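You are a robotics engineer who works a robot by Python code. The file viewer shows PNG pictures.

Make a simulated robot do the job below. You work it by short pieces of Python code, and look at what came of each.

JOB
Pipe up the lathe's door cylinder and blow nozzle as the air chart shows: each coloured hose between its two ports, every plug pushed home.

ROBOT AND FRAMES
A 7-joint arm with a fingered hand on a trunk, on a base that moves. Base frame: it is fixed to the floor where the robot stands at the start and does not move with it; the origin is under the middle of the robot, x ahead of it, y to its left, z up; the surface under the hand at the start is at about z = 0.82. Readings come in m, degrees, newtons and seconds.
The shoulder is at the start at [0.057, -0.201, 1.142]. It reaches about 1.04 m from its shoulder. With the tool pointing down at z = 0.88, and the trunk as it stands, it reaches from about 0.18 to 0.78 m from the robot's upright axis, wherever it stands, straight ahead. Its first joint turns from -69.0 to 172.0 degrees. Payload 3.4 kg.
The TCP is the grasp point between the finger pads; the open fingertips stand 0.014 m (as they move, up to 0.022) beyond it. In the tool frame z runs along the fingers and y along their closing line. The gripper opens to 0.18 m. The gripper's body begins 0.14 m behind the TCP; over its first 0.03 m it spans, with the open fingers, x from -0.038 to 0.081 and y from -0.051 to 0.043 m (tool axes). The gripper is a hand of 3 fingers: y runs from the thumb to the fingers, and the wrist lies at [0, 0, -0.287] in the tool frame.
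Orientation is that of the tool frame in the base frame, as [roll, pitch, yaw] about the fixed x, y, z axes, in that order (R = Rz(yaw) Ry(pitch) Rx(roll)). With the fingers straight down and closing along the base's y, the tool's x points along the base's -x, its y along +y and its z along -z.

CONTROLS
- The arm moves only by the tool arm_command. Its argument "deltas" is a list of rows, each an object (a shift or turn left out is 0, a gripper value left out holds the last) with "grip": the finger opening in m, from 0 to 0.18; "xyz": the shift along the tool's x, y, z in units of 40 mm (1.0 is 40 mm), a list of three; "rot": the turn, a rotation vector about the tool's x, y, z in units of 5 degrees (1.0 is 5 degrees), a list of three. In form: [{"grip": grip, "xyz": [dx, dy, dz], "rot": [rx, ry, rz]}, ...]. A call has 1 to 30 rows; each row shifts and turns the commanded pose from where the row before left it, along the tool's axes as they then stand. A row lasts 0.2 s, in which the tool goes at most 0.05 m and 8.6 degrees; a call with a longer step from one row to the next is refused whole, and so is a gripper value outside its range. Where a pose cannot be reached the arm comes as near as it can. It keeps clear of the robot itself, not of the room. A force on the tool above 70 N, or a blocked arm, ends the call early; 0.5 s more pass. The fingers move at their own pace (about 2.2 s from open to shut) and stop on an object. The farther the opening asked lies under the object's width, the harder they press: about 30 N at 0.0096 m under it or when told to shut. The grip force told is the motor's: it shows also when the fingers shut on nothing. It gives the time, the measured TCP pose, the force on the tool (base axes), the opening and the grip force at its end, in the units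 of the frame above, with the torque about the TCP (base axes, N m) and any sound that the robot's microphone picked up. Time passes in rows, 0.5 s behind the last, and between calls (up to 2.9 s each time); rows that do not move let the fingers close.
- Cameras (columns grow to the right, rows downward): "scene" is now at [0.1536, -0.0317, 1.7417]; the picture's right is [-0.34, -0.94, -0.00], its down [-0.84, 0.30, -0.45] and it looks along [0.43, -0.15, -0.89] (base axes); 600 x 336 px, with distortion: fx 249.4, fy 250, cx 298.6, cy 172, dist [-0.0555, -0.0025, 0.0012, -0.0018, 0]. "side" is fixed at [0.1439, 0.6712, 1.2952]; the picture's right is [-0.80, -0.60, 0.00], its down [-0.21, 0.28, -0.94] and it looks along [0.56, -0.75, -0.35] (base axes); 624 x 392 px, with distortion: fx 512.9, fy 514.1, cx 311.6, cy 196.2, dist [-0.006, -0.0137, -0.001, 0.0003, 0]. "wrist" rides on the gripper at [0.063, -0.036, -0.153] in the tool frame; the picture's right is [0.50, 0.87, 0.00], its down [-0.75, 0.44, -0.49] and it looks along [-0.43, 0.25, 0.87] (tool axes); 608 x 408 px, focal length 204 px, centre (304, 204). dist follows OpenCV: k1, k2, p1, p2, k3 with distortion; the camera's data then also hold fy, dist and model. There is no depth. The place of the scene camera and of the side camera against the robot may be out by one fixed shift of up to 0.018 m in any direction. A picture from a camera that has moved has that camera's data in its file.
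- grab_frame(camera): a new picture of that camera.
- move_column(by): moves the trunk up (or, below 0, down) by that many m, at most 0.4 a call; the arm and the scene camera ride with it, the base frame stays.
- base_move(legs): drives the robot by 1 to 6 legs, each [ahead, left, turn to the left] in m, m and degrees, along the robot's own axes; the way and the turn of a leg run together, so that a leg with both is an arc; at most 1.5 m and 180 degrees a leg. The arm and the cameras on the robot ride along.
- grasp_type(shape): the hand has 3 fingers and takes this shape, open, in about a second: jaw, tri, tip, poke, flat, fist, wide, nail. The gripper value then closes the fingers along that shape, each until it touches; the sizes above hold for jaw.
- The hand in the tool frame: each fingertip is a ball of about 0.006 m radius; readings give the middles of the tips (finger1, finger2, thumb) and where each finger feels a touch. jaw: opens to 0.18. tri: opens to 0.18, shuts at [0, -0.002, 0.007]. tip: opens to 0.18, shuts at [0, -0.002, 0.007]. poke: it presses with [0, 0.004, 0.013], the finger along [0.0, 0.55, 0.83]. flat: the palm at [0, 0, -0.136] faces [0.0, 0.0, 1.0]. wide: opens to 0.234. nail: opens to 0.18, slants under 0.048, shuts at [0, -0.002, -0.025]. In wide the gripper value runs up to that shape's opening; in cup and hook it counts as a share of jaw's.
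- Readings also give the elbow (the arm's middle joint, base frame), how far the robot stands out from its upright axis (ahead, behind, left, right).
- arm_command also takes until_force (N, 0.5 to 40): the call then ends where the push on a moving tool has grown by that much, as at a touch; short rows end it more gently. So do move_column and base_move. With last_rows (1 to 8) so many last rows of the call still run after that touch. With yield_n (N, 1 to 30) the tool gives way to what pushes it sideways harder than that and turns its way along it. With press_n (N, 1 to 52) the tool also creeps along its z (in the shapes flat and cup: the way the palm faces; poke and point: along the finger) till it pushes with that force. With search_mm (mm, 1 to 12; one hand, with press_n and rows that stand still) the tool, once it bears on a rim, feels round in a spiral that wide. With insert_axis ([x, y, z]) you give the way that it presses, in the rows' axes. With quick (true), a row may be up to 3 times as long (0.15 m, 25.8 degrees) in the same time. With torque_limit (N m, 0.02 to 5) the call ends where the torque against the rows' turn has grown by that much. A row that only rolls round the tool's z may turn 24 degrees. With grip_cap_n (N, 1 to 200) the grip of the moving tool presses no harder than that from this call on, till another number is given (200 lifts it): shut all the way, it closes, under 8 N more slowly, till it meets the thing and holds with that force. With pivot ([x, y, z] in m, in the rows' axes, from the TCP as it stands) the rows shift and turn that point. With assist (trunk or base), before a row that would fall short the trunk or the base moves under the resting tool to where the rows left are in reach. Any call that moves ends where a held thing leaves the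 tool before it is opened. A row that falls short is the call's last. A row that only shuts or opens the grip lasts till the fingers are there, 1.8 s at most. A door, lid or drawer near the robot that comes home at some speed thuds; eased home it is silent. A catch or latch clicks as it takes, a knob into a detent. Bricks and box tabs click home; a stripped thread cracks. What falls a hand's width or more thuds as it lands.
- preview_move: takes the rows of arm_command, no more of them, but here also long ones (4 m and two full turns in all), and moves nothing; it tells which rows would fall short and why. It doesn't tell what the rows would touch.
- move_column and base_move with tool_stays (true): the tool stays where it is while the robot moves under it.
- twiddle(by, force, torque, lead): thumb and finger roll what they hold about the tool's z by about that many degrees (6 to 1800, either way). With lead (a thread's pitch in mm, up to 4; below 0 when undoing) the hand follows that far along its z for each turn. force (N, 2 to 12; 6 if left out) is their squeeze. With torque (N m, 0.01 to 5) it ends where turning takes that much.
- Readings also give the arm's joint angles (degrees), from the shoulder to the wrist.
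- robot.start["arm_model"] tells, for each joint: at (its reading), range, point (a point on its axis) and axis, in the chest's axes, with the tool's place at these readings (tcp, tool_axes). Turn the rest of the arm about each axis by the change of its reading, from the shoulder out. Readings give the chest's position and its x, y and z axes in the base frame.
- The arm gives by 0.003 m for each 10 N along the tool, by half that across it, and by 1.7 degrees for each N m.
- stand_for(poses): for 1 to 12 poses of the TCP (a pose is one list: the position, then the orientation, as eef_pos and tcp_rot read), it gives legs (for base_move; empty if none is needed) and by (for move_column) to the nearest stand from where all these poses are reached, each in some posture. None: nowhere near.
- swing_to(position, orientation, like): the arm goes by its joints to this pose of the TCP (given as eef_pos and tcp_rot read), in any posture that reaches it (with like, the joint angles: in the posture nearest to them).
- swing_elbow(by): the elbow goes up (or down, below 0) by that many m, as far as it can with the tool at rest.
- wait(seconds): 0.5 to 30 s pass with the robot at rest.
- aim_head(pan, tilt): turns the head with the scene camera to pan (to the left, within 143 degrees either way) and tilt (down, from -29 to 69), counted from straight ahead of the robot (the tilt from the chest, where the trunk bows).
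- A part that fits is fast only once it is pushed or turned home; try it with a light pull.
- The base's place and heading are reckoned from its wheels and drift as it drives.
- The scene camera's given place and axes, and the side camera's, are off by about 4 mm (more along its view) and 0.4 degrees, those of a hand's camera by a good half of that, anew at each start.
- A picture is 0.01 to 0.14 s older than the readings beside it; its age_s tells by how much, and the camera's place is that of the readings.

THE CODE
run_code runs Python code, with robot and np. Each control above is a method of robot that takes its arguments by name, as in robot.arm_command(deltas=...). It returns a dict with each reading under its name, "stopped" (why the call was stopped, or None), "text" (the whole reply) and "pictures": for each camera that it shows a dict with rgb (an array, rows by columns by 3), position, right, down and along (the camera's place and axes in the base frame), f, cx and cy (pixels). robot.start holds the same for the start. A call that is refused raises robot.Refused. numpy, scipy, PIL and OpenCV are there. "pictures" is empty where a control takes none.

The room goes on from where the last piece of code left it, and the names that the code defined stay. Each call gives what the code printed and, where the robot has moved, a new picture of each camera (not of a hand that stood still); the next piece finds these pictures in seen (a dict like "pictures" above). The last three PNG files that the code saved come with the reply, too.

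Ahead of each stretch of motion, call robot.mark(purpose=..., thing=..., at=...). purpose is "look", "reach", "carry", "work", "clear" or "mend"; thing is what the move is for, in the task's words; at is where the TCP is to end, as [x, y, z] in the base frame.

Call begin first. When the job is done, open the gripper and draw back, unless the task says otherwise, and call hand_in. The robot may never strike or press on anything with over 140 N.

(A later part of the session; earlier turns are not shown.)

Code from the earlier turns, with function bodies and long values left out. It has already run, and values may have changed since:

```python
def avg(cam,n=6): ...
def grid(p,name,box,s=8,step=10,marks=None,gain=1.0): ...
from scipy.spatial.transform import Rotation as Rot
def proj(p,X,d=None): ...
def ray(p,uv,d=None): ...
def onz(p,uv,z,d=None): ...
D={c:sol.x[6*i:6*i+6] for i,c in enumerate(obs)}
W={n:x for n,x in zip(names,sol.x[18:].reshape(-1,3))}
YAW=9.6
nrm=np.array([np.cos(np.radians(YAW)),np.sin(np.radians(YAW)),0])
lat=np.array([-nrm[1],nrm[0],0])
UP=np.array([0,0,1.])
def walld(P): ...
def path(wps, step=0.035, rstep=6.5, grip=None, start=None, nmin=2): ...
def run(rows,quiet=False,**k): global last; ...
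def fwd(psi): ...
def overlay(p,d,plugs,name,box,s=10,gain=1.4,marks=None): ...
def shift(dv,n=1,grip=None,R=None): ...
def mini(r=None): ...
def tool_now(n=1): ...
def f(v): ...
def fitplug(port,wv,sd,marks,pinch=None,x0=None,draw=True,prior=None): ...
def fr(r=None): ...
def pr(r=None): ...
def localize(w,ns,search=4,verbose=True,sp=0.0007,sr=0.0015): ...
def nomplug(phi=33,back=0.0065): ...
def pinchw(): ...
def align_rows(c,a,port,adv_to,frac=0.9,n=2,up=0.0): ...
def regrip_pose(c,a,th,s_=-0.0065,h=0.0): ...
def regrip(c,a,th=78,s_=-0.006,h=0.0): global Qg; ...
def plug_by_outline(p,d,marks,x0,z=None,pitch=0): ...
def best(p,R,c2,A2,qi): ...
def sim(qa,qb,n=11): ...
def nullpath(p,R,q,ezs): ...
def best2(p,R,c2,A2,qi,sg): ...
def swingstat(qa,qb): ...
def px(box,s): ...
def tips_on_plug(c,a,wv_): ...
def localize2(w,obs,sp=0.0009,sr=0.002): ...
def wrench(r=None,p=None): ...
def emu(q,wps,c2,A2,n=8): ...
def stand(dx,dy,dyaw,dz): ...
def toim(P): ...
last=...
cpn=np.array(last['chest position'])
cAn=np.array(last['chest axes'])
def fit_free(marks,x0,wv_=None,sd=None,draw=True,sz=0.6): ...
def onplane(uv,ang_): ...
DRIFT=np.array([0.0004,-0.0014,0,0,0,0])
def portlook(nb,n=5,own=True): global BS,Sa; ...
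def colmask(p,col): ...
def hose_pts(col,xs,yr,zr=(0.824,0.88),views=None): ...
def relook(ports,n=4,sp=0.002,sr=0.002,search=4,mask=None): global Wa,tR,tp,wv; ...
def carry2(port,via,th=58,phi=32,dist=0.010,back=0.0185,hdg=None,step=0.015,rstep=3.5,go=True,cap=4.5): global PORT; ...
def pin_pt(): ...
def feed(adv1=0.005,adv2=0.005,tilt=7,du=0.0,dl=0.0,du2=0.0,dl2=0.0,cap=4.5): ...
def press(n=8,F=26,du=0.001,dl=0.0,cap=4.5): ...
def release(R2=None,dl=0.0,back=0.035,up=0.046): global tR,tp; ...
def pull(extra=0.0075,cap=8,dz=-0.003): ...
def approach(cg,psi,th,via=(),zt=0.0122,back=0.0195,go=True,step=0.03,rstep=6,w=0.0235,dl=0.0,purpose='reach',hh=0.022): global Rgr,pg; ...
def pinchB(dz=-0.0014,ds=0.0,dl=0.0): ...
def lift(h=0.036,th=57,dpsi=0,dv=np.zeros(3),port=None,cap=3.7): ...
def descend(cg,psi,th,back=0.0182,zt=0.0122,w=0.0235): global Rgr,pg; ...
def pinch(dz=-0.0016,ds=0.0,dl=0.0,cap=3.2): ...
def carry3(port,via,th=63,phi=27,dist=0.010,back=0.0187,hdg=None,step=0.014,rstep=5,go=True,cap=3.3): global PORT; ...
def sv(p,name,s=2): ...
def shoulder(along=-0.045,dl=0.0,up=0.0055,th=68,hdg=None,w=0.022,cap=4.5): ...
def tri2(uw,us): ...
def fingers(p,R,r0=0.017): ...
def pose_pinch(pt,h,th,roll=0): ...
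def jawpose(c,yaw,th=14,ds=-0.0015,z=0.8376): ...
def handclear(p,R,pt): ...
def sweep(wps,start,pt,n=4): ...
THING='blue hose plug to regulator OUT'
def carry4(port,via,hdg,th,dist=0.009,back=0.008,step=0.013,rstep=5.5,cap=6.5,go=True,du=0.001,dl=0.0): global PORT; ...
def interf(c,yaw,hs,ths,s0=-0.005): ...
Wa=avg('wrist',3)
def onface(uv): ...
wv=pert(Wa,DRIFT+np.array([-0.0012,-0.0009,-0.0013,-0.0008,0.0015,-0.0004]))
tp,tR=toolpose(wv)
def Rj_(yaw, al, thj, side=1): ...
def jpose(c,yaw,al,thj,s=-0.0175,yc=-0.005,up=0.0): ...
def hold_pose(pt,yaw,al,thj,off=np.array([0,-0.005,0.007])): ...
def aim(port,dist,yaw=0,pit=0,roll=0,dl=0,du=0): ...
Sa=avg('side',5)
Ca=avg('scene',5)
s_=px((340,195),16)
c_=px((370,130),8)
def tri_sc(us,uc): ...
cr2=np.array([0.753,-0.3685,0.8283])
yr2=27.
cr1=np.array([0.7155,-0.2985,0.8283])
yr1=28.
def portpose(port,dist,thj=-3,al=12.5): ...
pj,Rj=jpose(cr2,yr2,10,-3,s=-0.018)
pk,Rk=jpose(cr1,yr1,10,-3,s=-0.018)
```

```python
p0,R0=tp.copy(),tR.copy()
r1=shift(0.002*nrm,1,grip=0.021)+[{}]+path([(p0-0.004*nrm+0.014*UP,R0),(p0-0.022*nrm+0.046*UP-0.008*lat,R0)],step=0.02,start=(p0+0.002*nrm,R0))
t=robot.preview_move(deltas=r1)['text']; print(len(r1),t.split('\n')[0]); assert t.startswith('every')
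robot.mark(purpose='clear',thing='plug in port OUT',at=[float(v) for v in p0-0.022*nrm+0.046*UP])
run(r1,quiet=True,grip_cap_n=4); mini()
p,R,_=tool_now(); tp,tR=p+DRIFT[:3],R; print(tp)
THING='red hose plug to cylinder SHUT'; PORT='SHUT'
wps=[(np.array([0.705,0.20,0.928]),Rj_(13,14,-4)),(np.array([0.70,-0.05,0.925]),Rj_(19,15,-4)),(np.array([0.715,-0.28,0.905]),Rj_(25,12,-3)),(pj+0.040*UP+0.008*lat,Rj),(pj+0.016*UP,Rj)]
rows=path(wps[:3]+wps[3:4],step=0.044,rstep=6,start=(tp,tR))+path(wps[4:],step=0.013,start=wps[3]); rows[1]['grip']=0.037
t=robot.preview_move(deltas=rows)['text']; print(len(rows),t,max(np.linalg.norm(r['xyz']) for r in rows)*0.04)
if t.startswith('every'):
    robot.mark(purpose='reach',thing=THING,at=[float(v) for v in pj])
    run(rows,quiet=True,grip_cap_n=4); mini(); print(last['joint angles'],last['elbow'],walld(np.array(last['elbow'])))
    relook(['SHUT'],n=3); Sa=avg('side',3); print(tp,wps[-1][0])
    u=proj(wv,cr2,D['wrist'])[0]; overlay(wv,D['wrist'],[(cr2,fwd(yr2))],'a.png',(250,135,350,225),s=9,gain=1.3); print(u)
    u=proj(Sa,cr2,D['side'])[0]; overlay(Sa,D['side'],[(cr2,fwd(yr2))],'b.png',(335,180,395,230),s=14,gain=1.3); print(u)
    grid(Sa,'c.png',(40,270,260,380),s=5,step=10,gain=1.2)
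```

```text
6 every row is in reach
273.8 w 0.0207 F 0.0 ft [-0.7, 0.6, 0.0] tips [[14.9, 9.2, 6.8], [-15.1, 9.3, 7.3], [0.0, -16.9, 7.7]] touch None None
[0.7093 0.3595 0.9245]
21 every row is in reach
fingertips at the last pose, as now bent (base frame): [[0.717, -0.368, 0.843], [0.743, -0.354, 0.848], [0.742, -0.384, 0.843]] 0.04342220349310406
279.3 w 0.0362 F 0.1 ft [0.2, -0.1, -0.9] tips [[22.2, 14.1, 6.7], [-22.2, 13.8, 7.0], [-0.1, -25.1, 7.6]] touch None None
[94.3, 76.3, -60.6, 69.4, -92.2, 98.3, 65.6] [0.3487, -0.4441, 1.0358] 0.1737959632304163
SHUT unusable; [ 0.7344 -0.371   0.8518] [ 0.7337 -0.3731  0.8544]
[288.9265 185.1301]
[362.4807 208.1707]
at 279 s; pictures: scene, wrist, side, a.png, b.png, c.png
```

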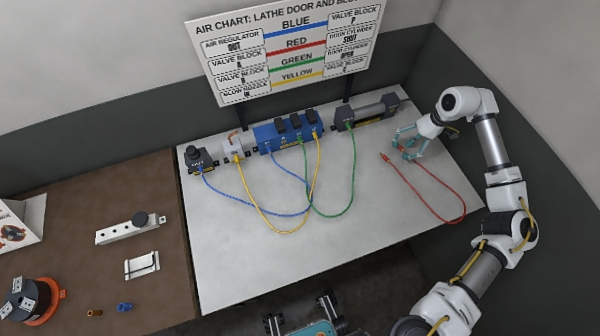

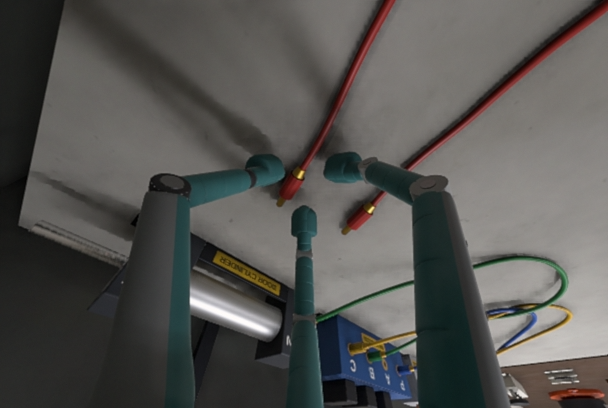

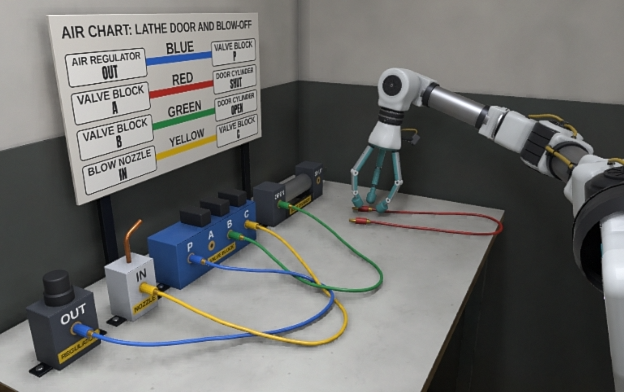

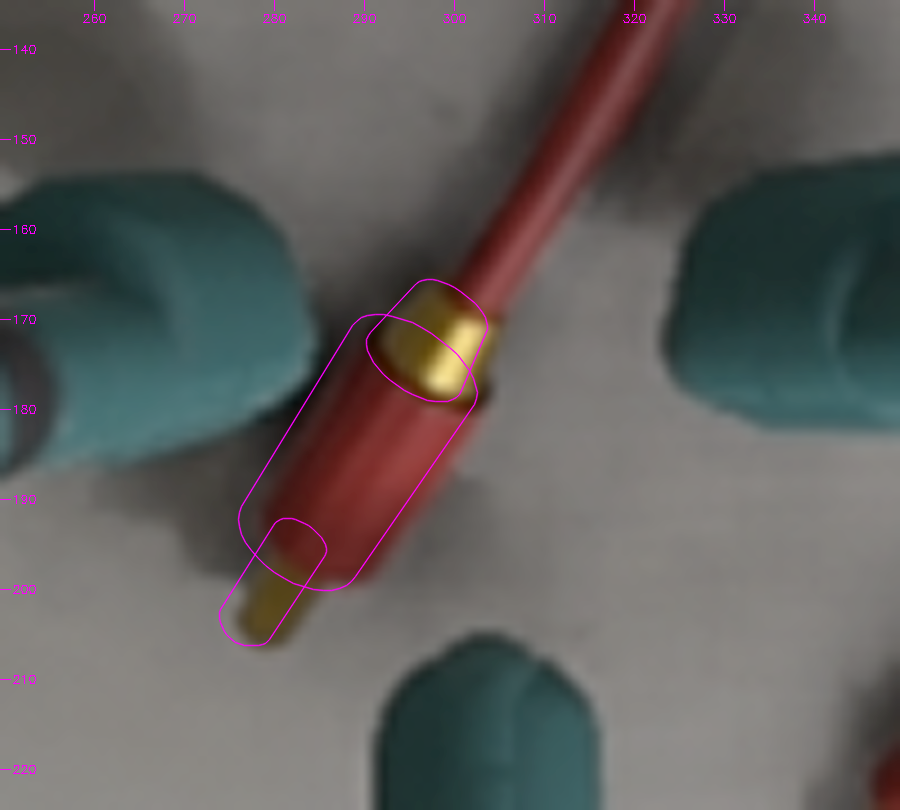

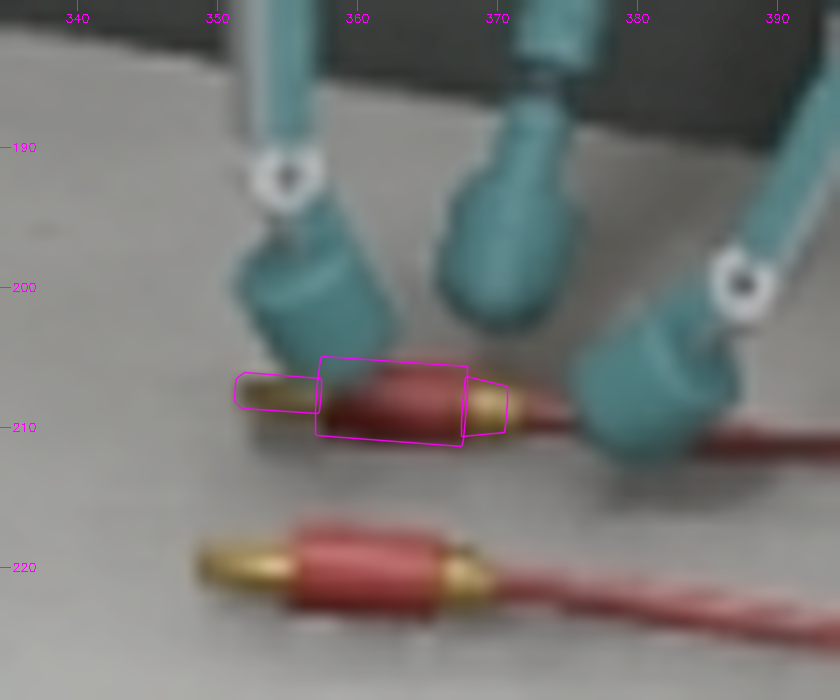

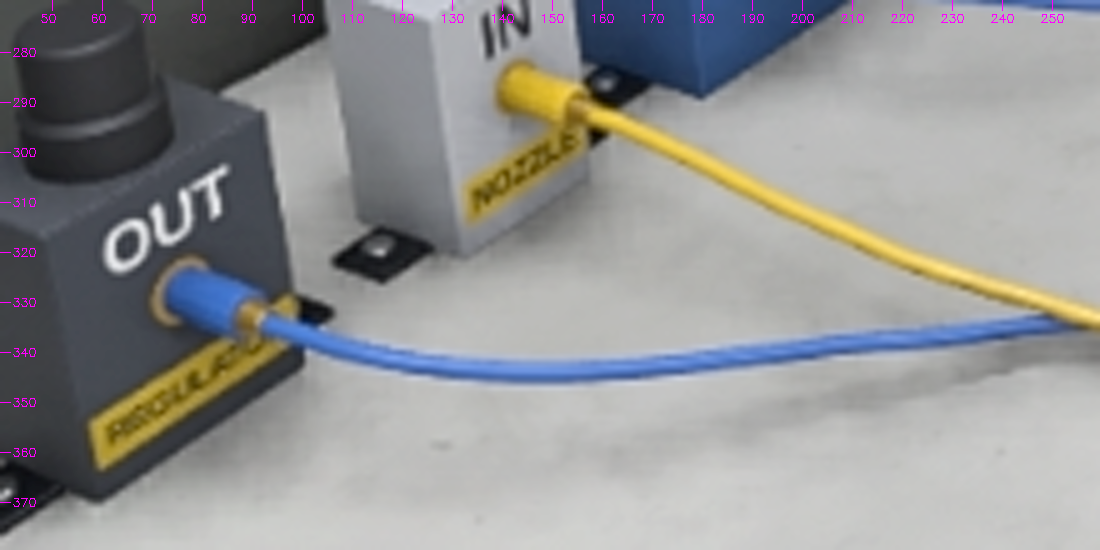

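```python
w_=px((250,135),9); s_=px((335,180),14)
marks=[('w','pin',w_(237,622)),('w','pin',w_(268,650)),('w','pin',w_(308,612)),('w','pin',w_(255,570)),('w','body',w_(265,512)),('w','body',w_(365,345)),('w','body',w_(385,563)),('w','body',w_(480,415)),('w','body',w_(350,587)),('w','fer',w_(495,350)),('w','fer',w_(445,400)),('w','fer',w_(405,308)),
('s','pt',s_(240,392),28),('s','pt',s_(493,407),-16.5),('s','body',s_(420,443))]
c,a,yaw,pit=fit_free(marks,[753,-367,828.5,27,0])
print(proj(wv,W['SHUT'],D['wrist']),proj(wv,W['OPEN'],D['wrist']))
```

```text
centre,yaw,pitch [ 751.1 -368.   829.2   27.6    0.1] res [-0.6  0.  -0.   0.4  0.1  2.  -1.8 -1.8  0.3 -1.  -0.3 -0.2  0.2  0.8  0.5 -0.4 -0.2 -0.   0.1]
[[161.9497 263.2267]] [[297.7277 324.496 ]]
at 279 s; pictures: a.png, b.png
```

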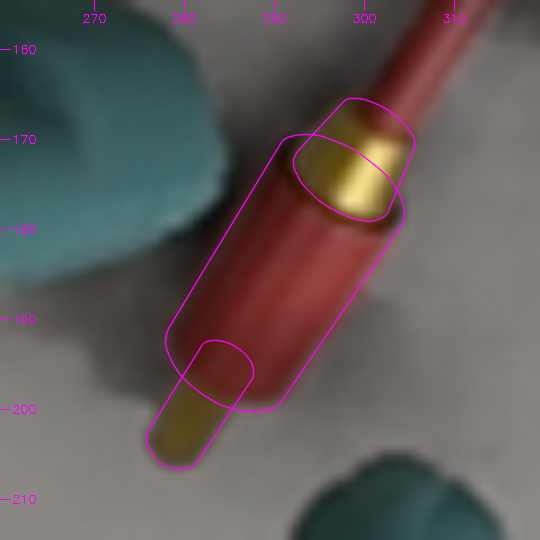

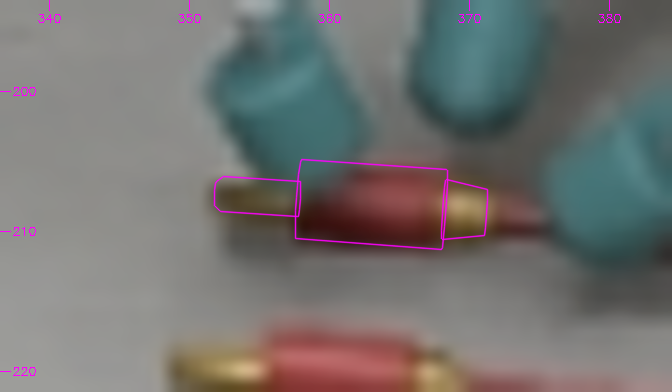

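```python
cr2,yr2=c.copy(),yaw
def jawgrip(c,yaw,z=0.8384,s=-0.0175,cap=7):
    pj,Rj=jpose(c,yaw,10,-3,s=s); pj[2]=z
    rows=path([(pj,Rj)],step=0.008,start=(tp,tR))+shift(-0.0012*UP,1,grip=0.024,R=Rj)+shift(-0.0015*UP,1,grip=0.015,R=Rj)+[{'grip':0.002},{},{}]
    run(rows,quiet=True,grip_cap_n=5); mini(); print(last.get('mean force'),last['eef_pos'])
    relook([],n=2); grid(Wa,'a.png',(260,150,340,230),s=11,step=5,gain=1.7); print(tp)
jawgrip(cr2,yr2)
Sa=avg('side',3); grid(Sa,'b.png',(335,180,395,230),s=14,step=5,gain=1.3)
```

```text
281.3 w 0.0139 F 4.9 ft [0.0, -1.2, 0.7] tips [[6.2, 4.9, 5.3], [-5.4, 7.4, 6.3], [0.0, -11.8, 5.7]] touch [None, [-0.0066, 0.0024, 0.0089], [-0.001, -0.0085, 0.0082]] None
[-0.27, -0.08, 1.07] [0.7315, -0.3711, 0.8363]
[ 0.732  -0.3729  0.8366]
at 281 s; pictures: scene, wrist, side, a.png, b.png
```

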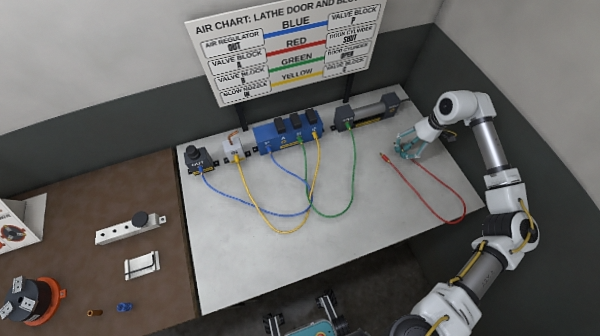

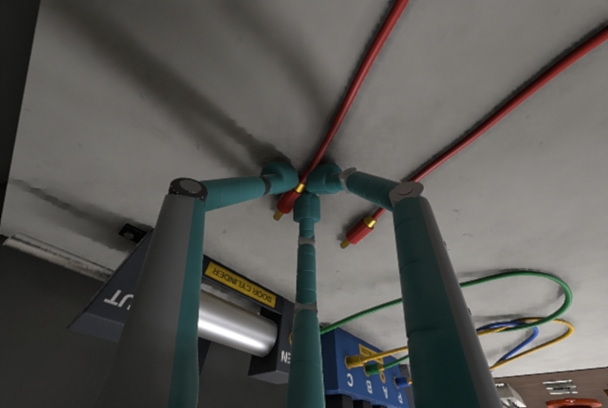

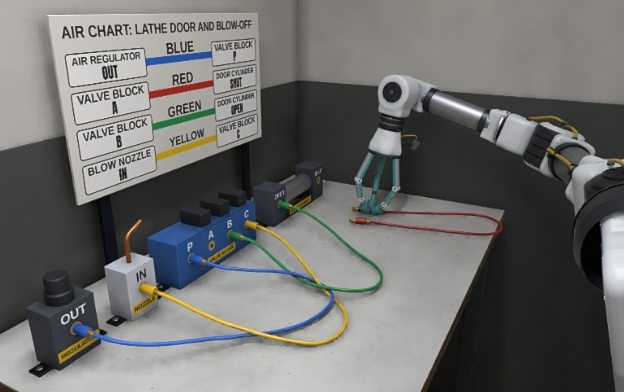

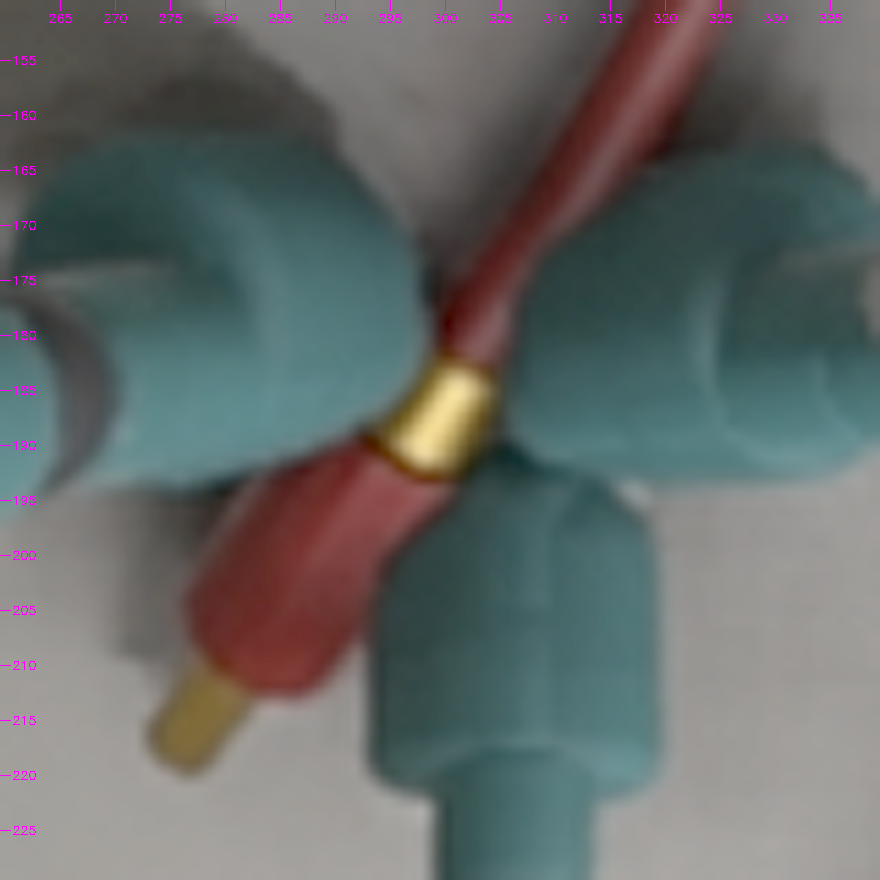

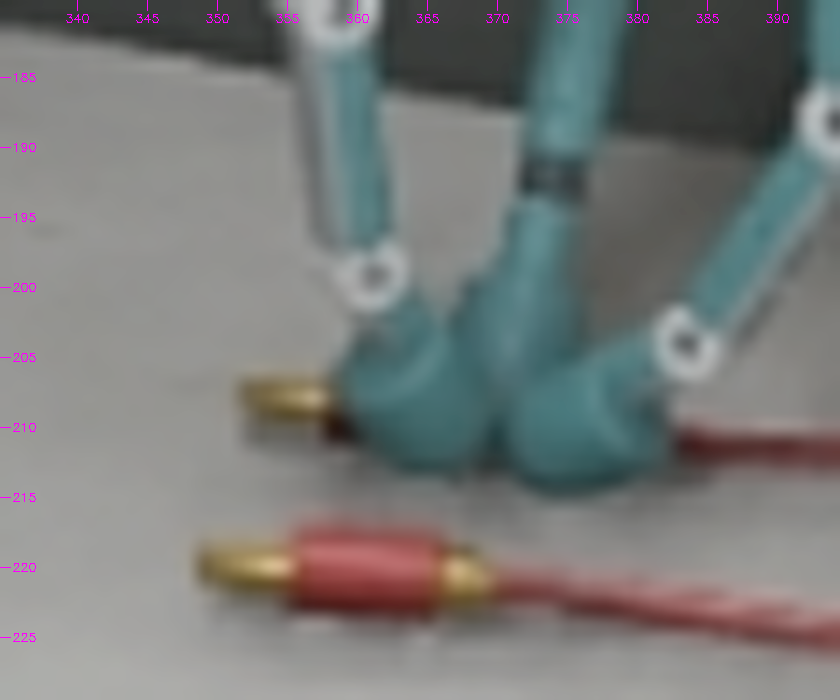

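```python
a0=np.cos(np.radians(-2))*fwd(yr2)+np.sin(np.radians(-2))*UP
tipw=cr2-0.019*fwd(yr2)+0.0475*a0
tip_t=tR.T@(tipw-tp); a_t=tR.T@a0; print((tip_t*1000).round(1),a_t.round(3))
p2,R2=aim('SHUT',0.010,yaw=0,pit=3,roll=-9); print('z axis',R2[:,2].round(2))
pm,Rm=aim('SHUT',0.060,yaw=8,pit=2,roll=-5,du=-0.008,dl=0.012)
wps=[(tp+0.007*UP+0.002*fwd(yr2),tR),(pm,Rm),(p2,R2)]
rows=path(wps,step=0.018,rstep=5,start=(tp,tR))
t=robot.preview_move(deltas=rows)['text']; print(len(rows),p2,t); o=emu(np.array(last['joint angles']),wps,cpn,cAn,n=4); print(o[-1][0].round())
```

```text
[-45.4  -5.5  16.9] [-0.979 -0.014  0.205]
z axis [ 0.27 -0.06 -0.96]
8 [ 0.842  -0.3833  0.8741] every row is in reach
fingertips at the last pose, as now bent (base frame): [[0.836, -0.379, 0.866], [0.847, -0.375, 0.868], [0.845, -0.395, 0.869]]
[ 102.   63.  -62.   55. -109.   93.   77.]
at 281 s; pictures: scene, wrist, side
```

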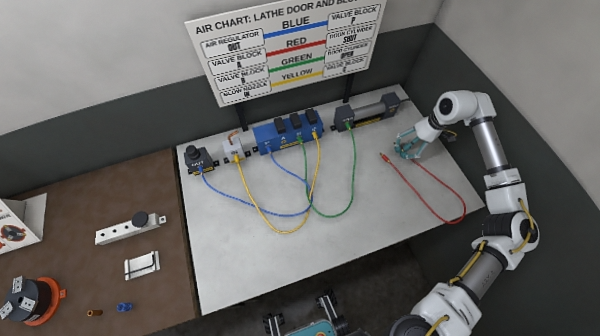

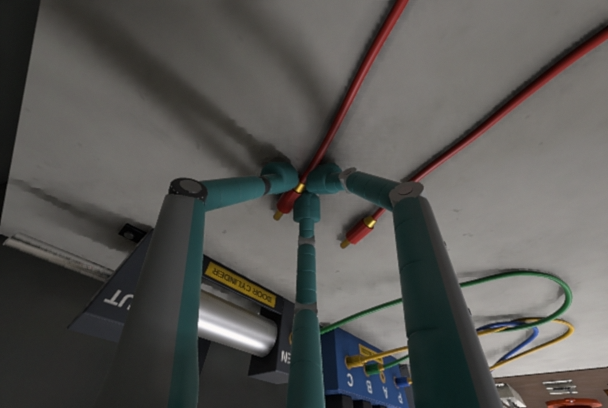

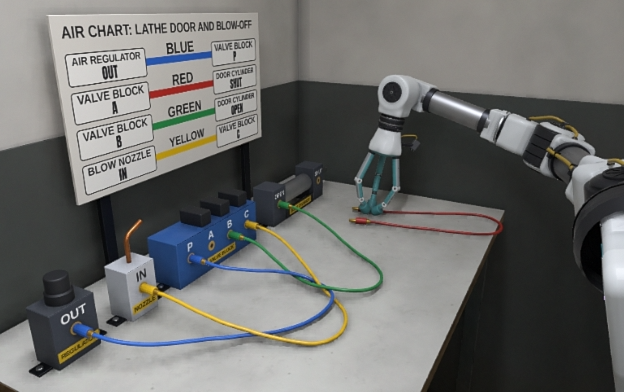

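```python
tip_t=np.array([-0.0478,-0.0038,0.0175])
p2,R2=aim('SHUT',0.009,yaw=0,pit=3,roll=-9); pm,Rm=aim('SHUT',0.060,yaw=8,pit=2,roll=-5,du=-0.008,dl=0.012)
wps=[(tp+0.007*UP+0.002*fwd(yr2),tR),(pm,Rm),(p2,R2)]
rows=path(wps,step=0.014,rstep=5,start=(tp,tR))
t=robot.preview_move(deltas=rows)['text']; assert t.startswith('every')
robot.mark(purpose='carry',thing=THING,at=[float(v) for v in p2])
run(rows,quiet=True,grip_cap_n=7); mini(); print(last['joint angles'])
relook(['SHUT'],n=3); grid(Wa,'b.png',(250,175,315,245),s=12,step=5,gain=1.9); print(tp,p2)
Sa=avg('side',4); u=proj(Sa,W['SHUT'],D['side'])[0]; print(u); grid(Sa,'a.png',(308,162,356,196),s=18,step=4,gain=1.5)
```

```text
283.8 w 0.0099 F 2.7 ft [-0.4, -0.3, -0.6] tips [[6.2, 6.0, 6.0], [-4.0, 5.9, 5.9], [0.8, -12.0, 6.8]] touch [None, [-0.0044, 0.0038, 0.0095], [-0.001, -0.0072, 0.0088]] None
[101.4, 64.0, -60.9, 57.3, -110.0, 94.5, 78.6]
SHUT [ 1. -0.] 4.3; pert [ 0.0002 -0.0008 -0.     -0.0005 -0.0001 -0.0005] res [-0.1 -0.1]
[ 0.841  -0.3868  0.8732] [ 0.8408 -0.3853  0.8742]
[317.9819 179.842 ]
at 284 s; pictures: scene, wrist, side, b.png, a.png
```

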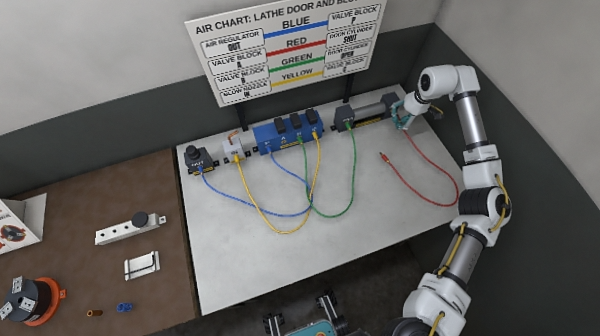

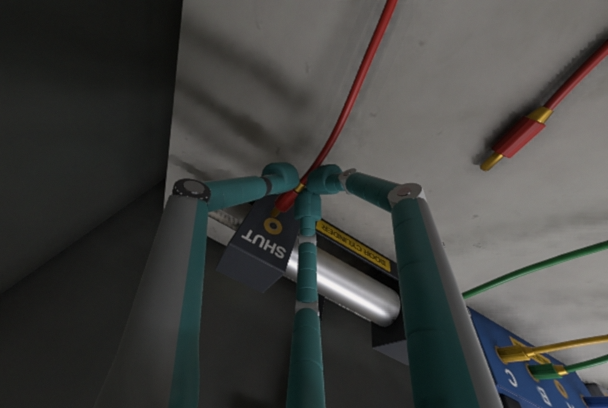

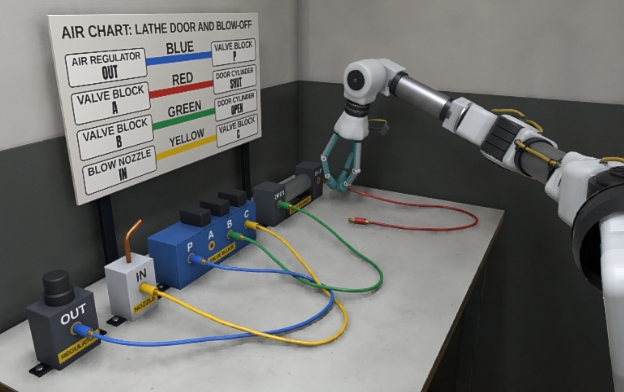

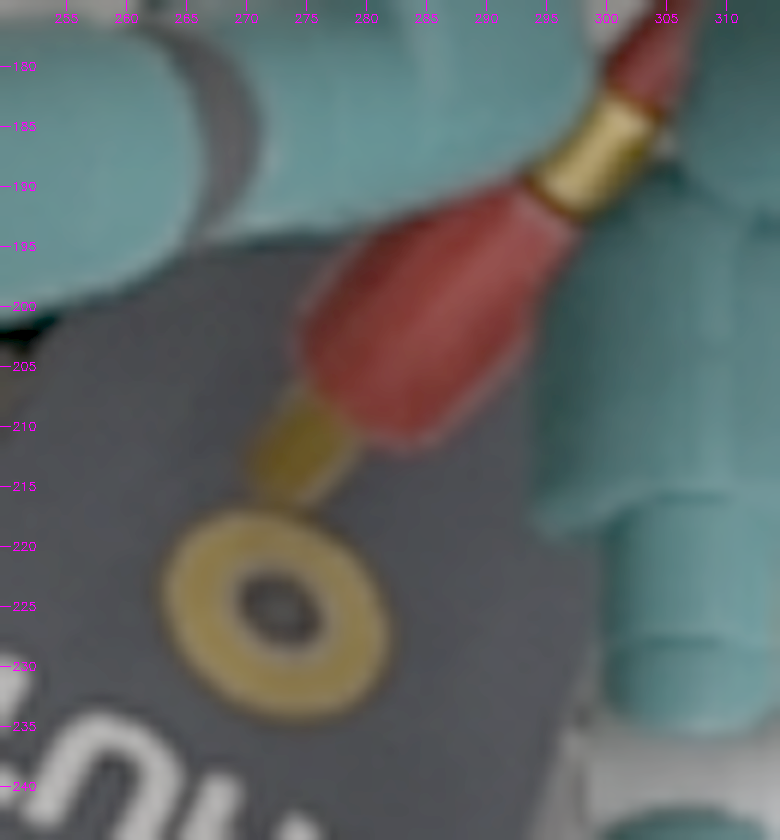

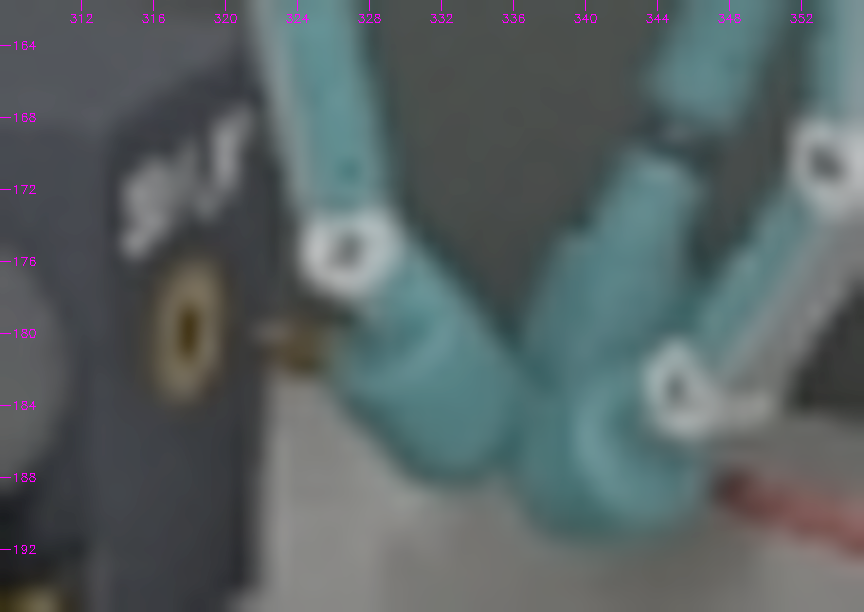

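```python
w_=px((250,175),12); s_=px((308,162),18)
marks=[('w','pin',w_(246,468),0.4),('w','pin',w_(285,508),0.5),('w','pin',w_(340,470),0.4),('w','pin',w_(280,412),0.4),('w','body',w_(297,345),0.4),('w','body',w_(340,267),0.4),('w','body',w_(490,390),0.4),('w','body',w_(410,450),0.4),('w','body',w_(520,352),0.5),
('w','fer',w_(640,165),0.7),('w','fer',w_(570,215),0.5),('w','pt',w_(640,95),-20,1.5),
('s','pt',s_(305,348),23,0.6),('s','pin',s_(305,322),0.4),('s','pin',s_(305,374),0.4),('s','line',s_(735,490),1.5)]
pinch_w=tp+tR@np.array([0.0,-0.0035,0.0075])
x,c,a=fitplug('SHUT',wv,Sa,marks,pinch=pinch_w,x0=[-10,-2,0,0,0])
tip_t=tR.T@(c+0.028*a-tp); a_t=tR.T@a; print('tip in tool',(tip_t*1000).round(1),'axis',a_t.round(3)); T_=tips_on_plug(c,a,wv)
grid(Wa,'c.png',(255,195,300,240),s=18,step=5,gain=1.9,marks=proj(wv,[W['SHUT']-k*0.004*nrm for k in range(7)],D['wrist']))
```

```text
tip along,left,up [mm], yaw,pitch [-11.9  -6.   -1.2  -5.3   3.4] +- [0.5 0.2 0.6 0.6 0.9] res [-0.4  0.2  0.3  0.  -0.4  0.5 -0.7 -0.2  0.4  0.5 -0.4 -0.6  0.  -1.3  0.1  0.2 -0.1  0.2  0.6 -0.9 -0.  -0.2  0.5]
pinch along plug -18.3
tip in tool [-45.   -8.1  17.2] axis [-0.974 -0.103  0.201]
tips on plug (s,left,up) [[-25.6, 8.6, -0.3], [-15.7, 9.7, 1.7], [-18.3, -8.6, 1.9]]
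at 284 s; pictures: a.png, b.png, c.png
```

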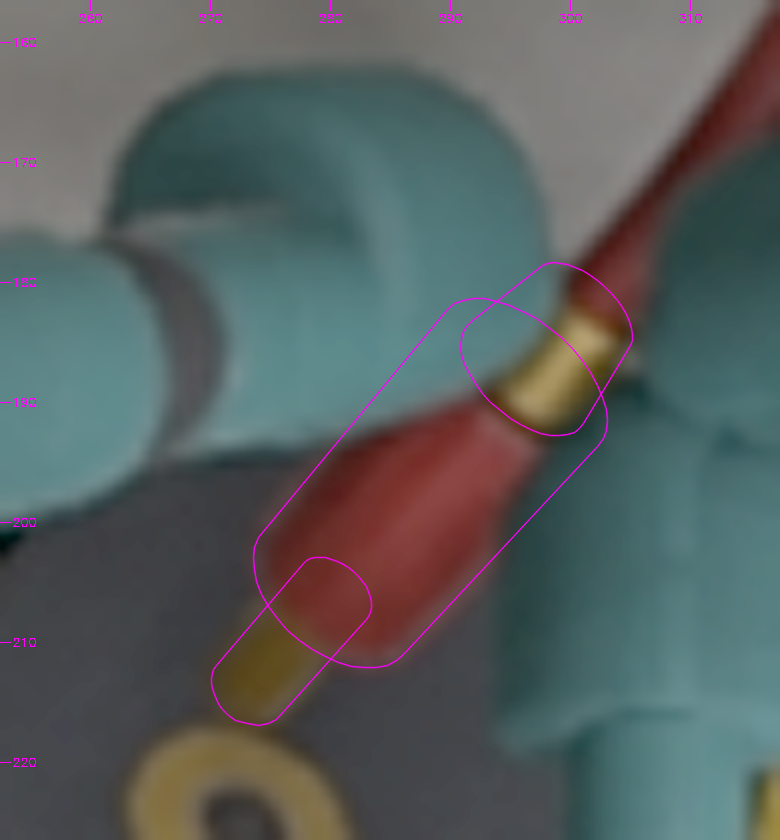

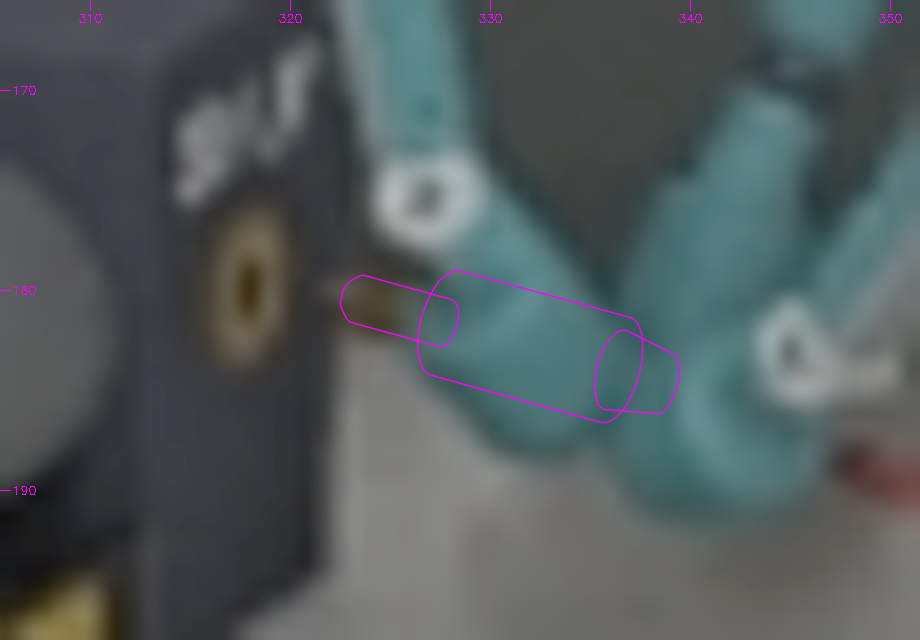

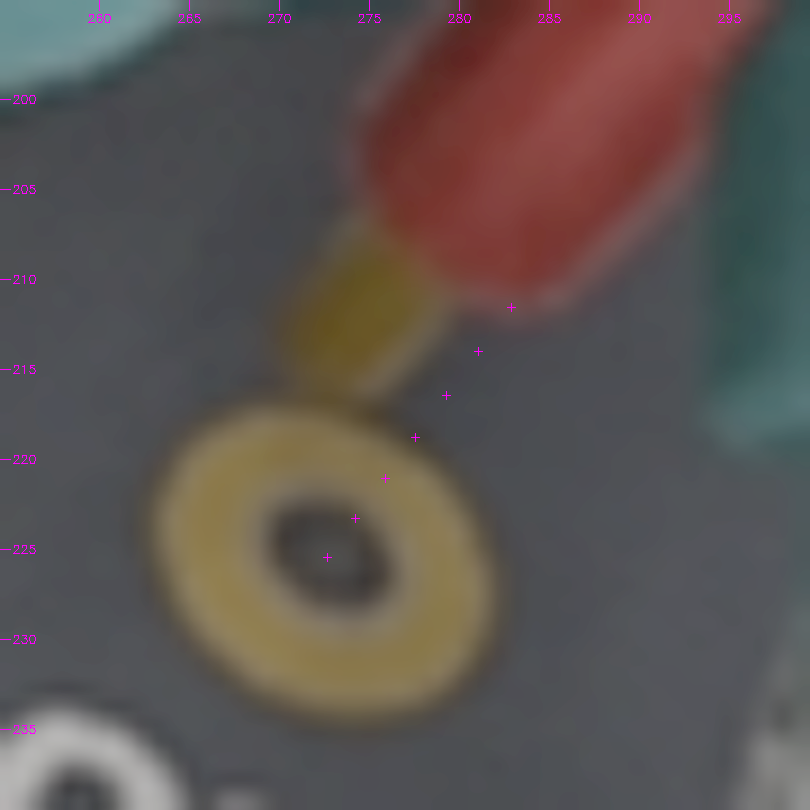

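```python
p2,R2=aim('SHUT',0.0035,yaw=-0.5,pit=3)
rows=path([(p2,R2)],step=0.005,rstep=3,start=(tp,tR))
run(rows,quiet=True,grip_cap_n=10); mini(); print(last['joint angles'])
relook(['SHUT'],n=3); grid(Wa,'b.png',(250,175,315,245),s=12,step=5,gain=1.9); print(tp,p2)
Sa=avg('side',4); grid(Sa,'a.png',(308,162,356,196),s=18,step=4,gain=1.5)
tipw=tp+tR@tip_t; overlay(wv,D['wrist'],[(tipw-0.028*(tR@a_t),tR@a_t)],'c.png',(255,190,305,240),s=16,gain=1.9,marks=proj(wv,[W['SHUT']-k*0.004*nrm for k in range(7)],D['wrist']))
d=tipw-W['SHUT']; print((np.array([d@nrm,d@lat,d[2]])*1000).round(1))
```

```text
284.9 w 0.0088 F 4.1 ft [0.5, -0.2, 0.5] tips [[5.2, 5.5, 6.6], [-4.0, 5.9, 5.9], [-0.2, -11.2, 7.4]] touch [None, [-0.0038, 0.0046, 0.0087], [-0.0015, -0.0068, 0.0087]] None
[101.9, 62.6, -60.7, 54.5, -109.5, 94.2, 72.6]
SHUT [1.8 1.4] 7.1; pert [-0.0002 -0.0016 -0.0008 -0.0011  0.0005 -0.0009] res [-0.2 -0.3]
[ 0.8477 -0.3842  0.8747] [ 0.8484 -0.3835  0.8748]
[-4.3 -0.8  0.1]
at 285 s; pictures: scene, wrist, side, b.png, a.png, c.png
```

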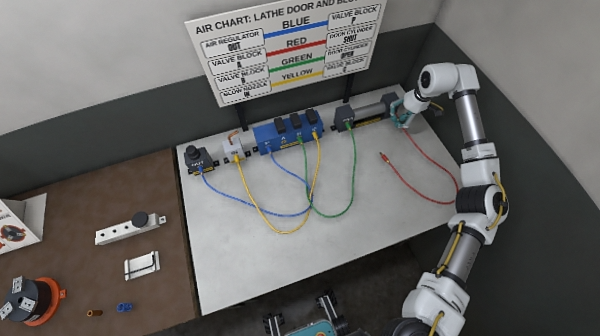

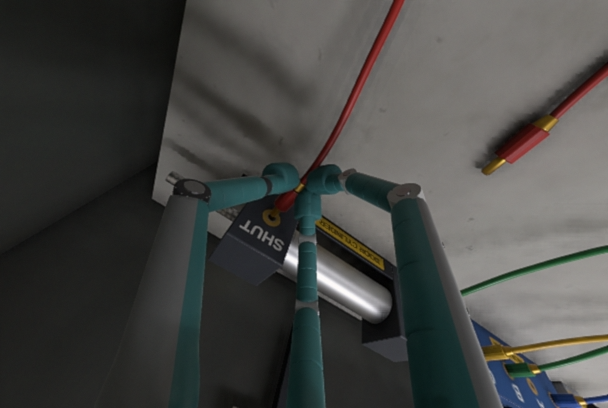

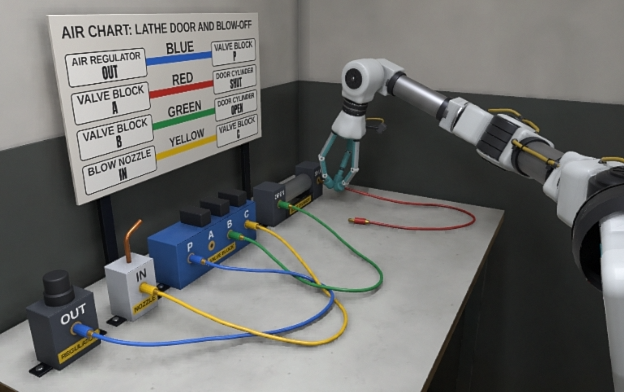

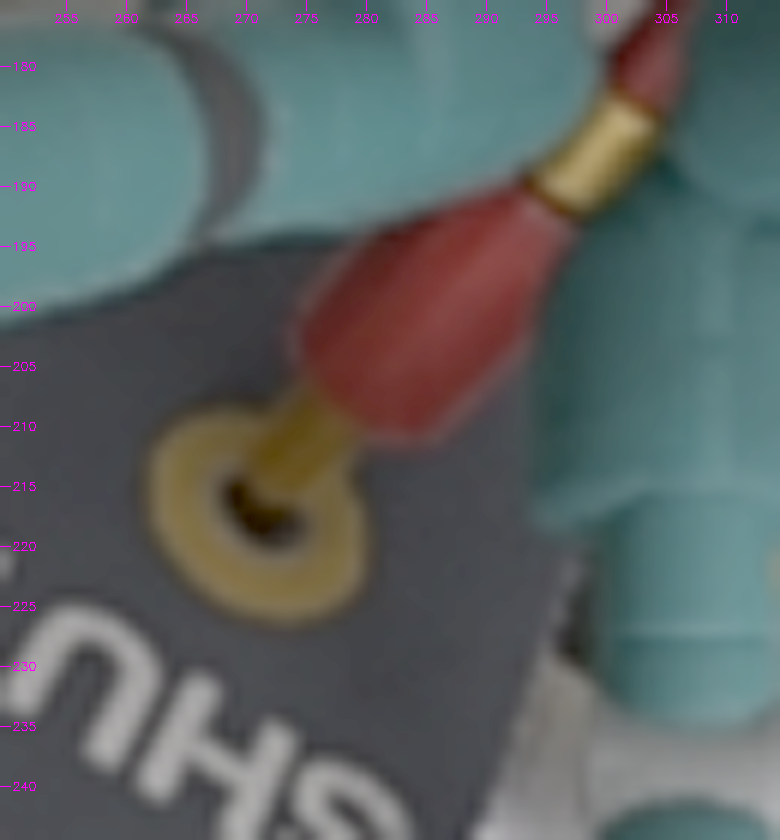

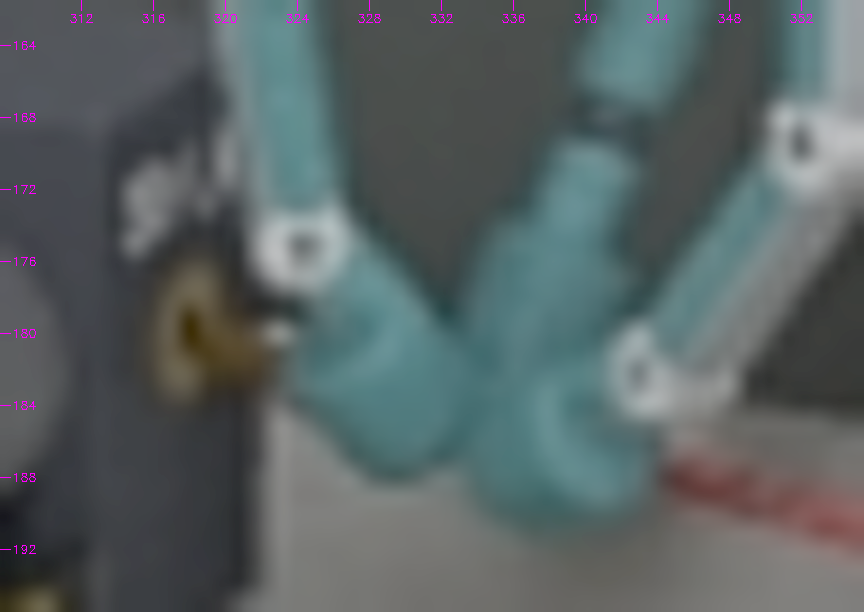

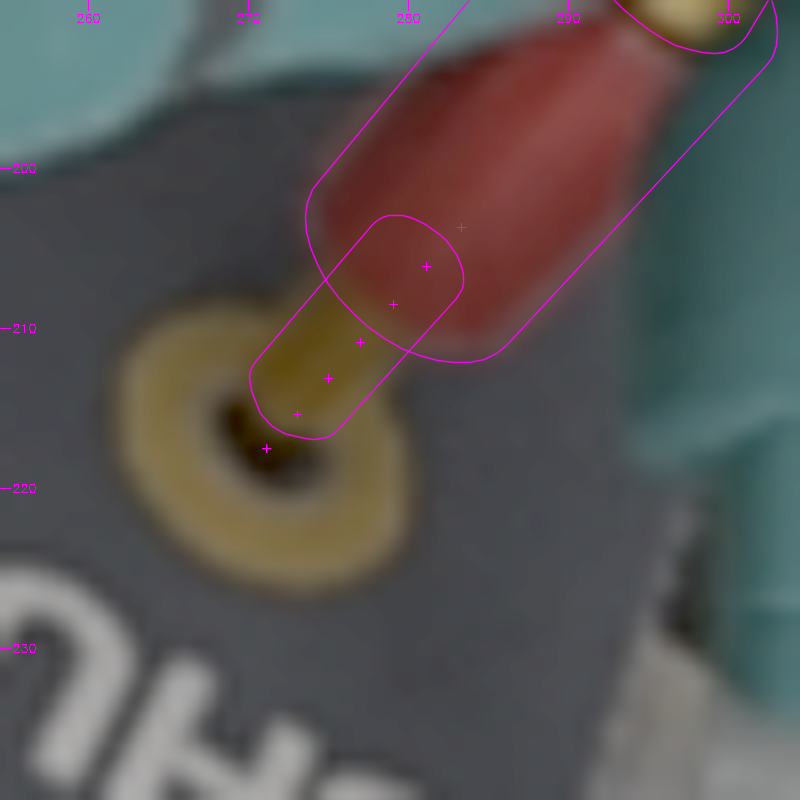

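```python
def feedJ(d1,d2,tilt=4,cap=12,F=6):
    G=tp+tR@np.array([0,-0.0035,0.0075]); Q=Rot.from_rotvec(-lat*np.radians(tilt)).as_matrix()
    rows=path([(tp+d1*np.array([1,1,1.]),tR)],step=0.003,start=(tp,tR))+path([(G+d1+d2+Q@(tp-G),Q@tR)],step=0.003,rstep=2,start=(tp+d1,tR))+[{}]
    t=robot.preview_move(deltas=rows)['text']; assert t.startswith('every'),t
    robot.mark(purpose='work',thing='push home: '+THING,at=[float(v) for v in tp+0.02*nrm])
    run(rows,quiet=True,grip_cap_n=cap,until_force=F); mini(); print(len(rows),fr(),pr(),wrench())
feedJ(0.006*nrm+0.0013*lat+0.0005*UP,0.0085*nrm+0.0017*UP)
relook([],n=3); grid(Wa,'b.png',(255,170,320,240),s=12,step=5,gain=1.9); print(tp)
Sa=avg('side',4); grid(Sa,'a.png',(304,162,352,196),s=18,step=4,gain=1.5)
```

```text
287.1 w 0.0077 F 5.0 ft [-1.0, -0.7, 1.2] tips [[5.2, 5.5, 6.6], [-2.7, 5.4, 6.2], [-0.2, -11.2, 7.4]] touch [None, None, [-0.0008, -0.0077, 0.0095]] stopped in row 8: the force on the tool changed by as much as was asked; the commanded pose now lies on the row's line, as far along as the tool got
9 [-1.1 -0.5  1.2] [-43.    7.9   6.5] (array([-1.1, -0.5,  1.2]), array([39., 20., 31.]))
[ 0.8565 -0.3788  0.8763]
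at 287 s; pictures: scene, wrist, side, b.png, a.png
```

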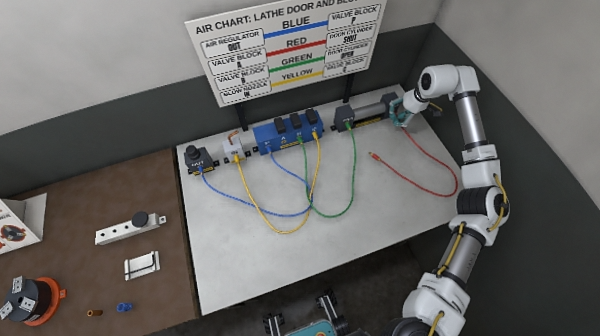

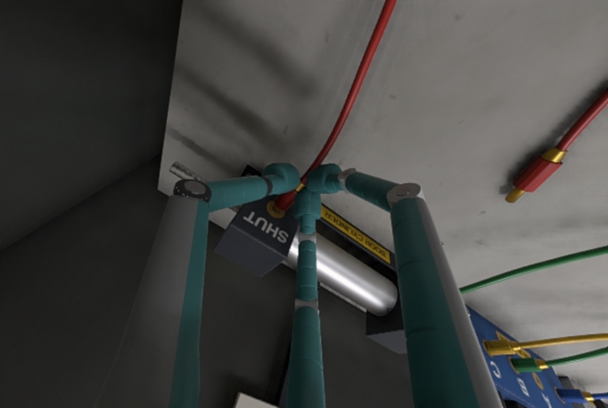

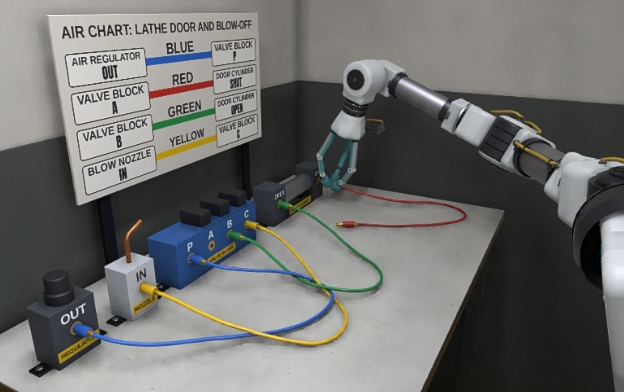

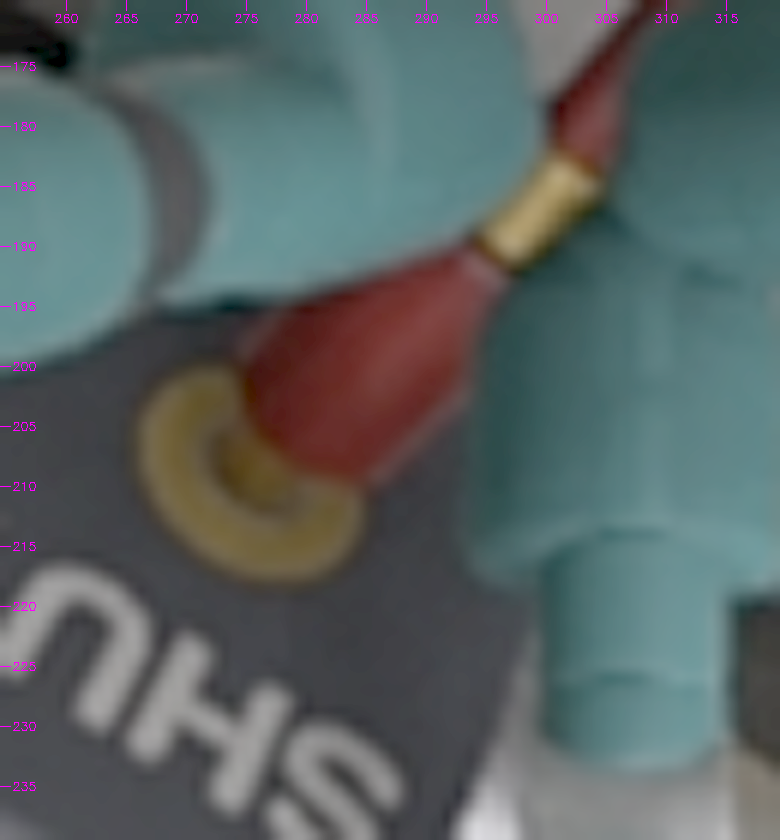

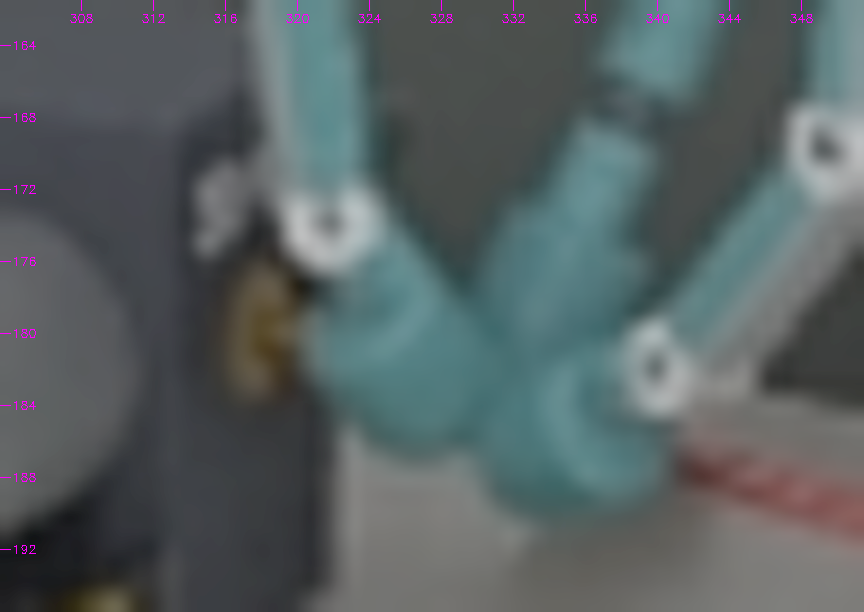

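```python
rows=[{},{}]+shift(0.0185*nrm-0.0005*lat,6)+[{},{}]
run(rows,quiet=True,grip_cap_n=22,until_force=24); mini(); print([l for l in last['text'].split('\n') if l.startswith('heard')],fr(),pr(),wrench())
relook([],n=3); grid(Wa,'b.png',(260,165,325,235),s=12,step=5,gain=1.9); print(tp)
Sa=avg('side',4); grid(Sa,'a.png',(304,162,352,196),s=18,step=4,gain=1.5)
```

```text
289.8 w 0.0073 F 5.2 ft [-8.1, -1.1, 3.9] tips [[9.0, 5.5, 7.5], [0.0, 6.8, 5.7], [0.0, -9.5, 6.4]] touch [None, [-0.0003, 0.005, 0.0087], [-0.0024, -0.0071, 0.0083]] stopped in row 10: the force on the tool changed by as much as was asked; the commanded pose now lies on the row's line, as far along as the tool got
[] [-22.9  -0.7   2.8] [-37.6   5.2   7.5] (array([-8.2,  0.3,  3.9]), array([ 28., 144.,  23.]))
[ 0.8625 -0.3823  0.877 ]
at 290 s; pictures: scene, wrist, side, b.png, a.png
```

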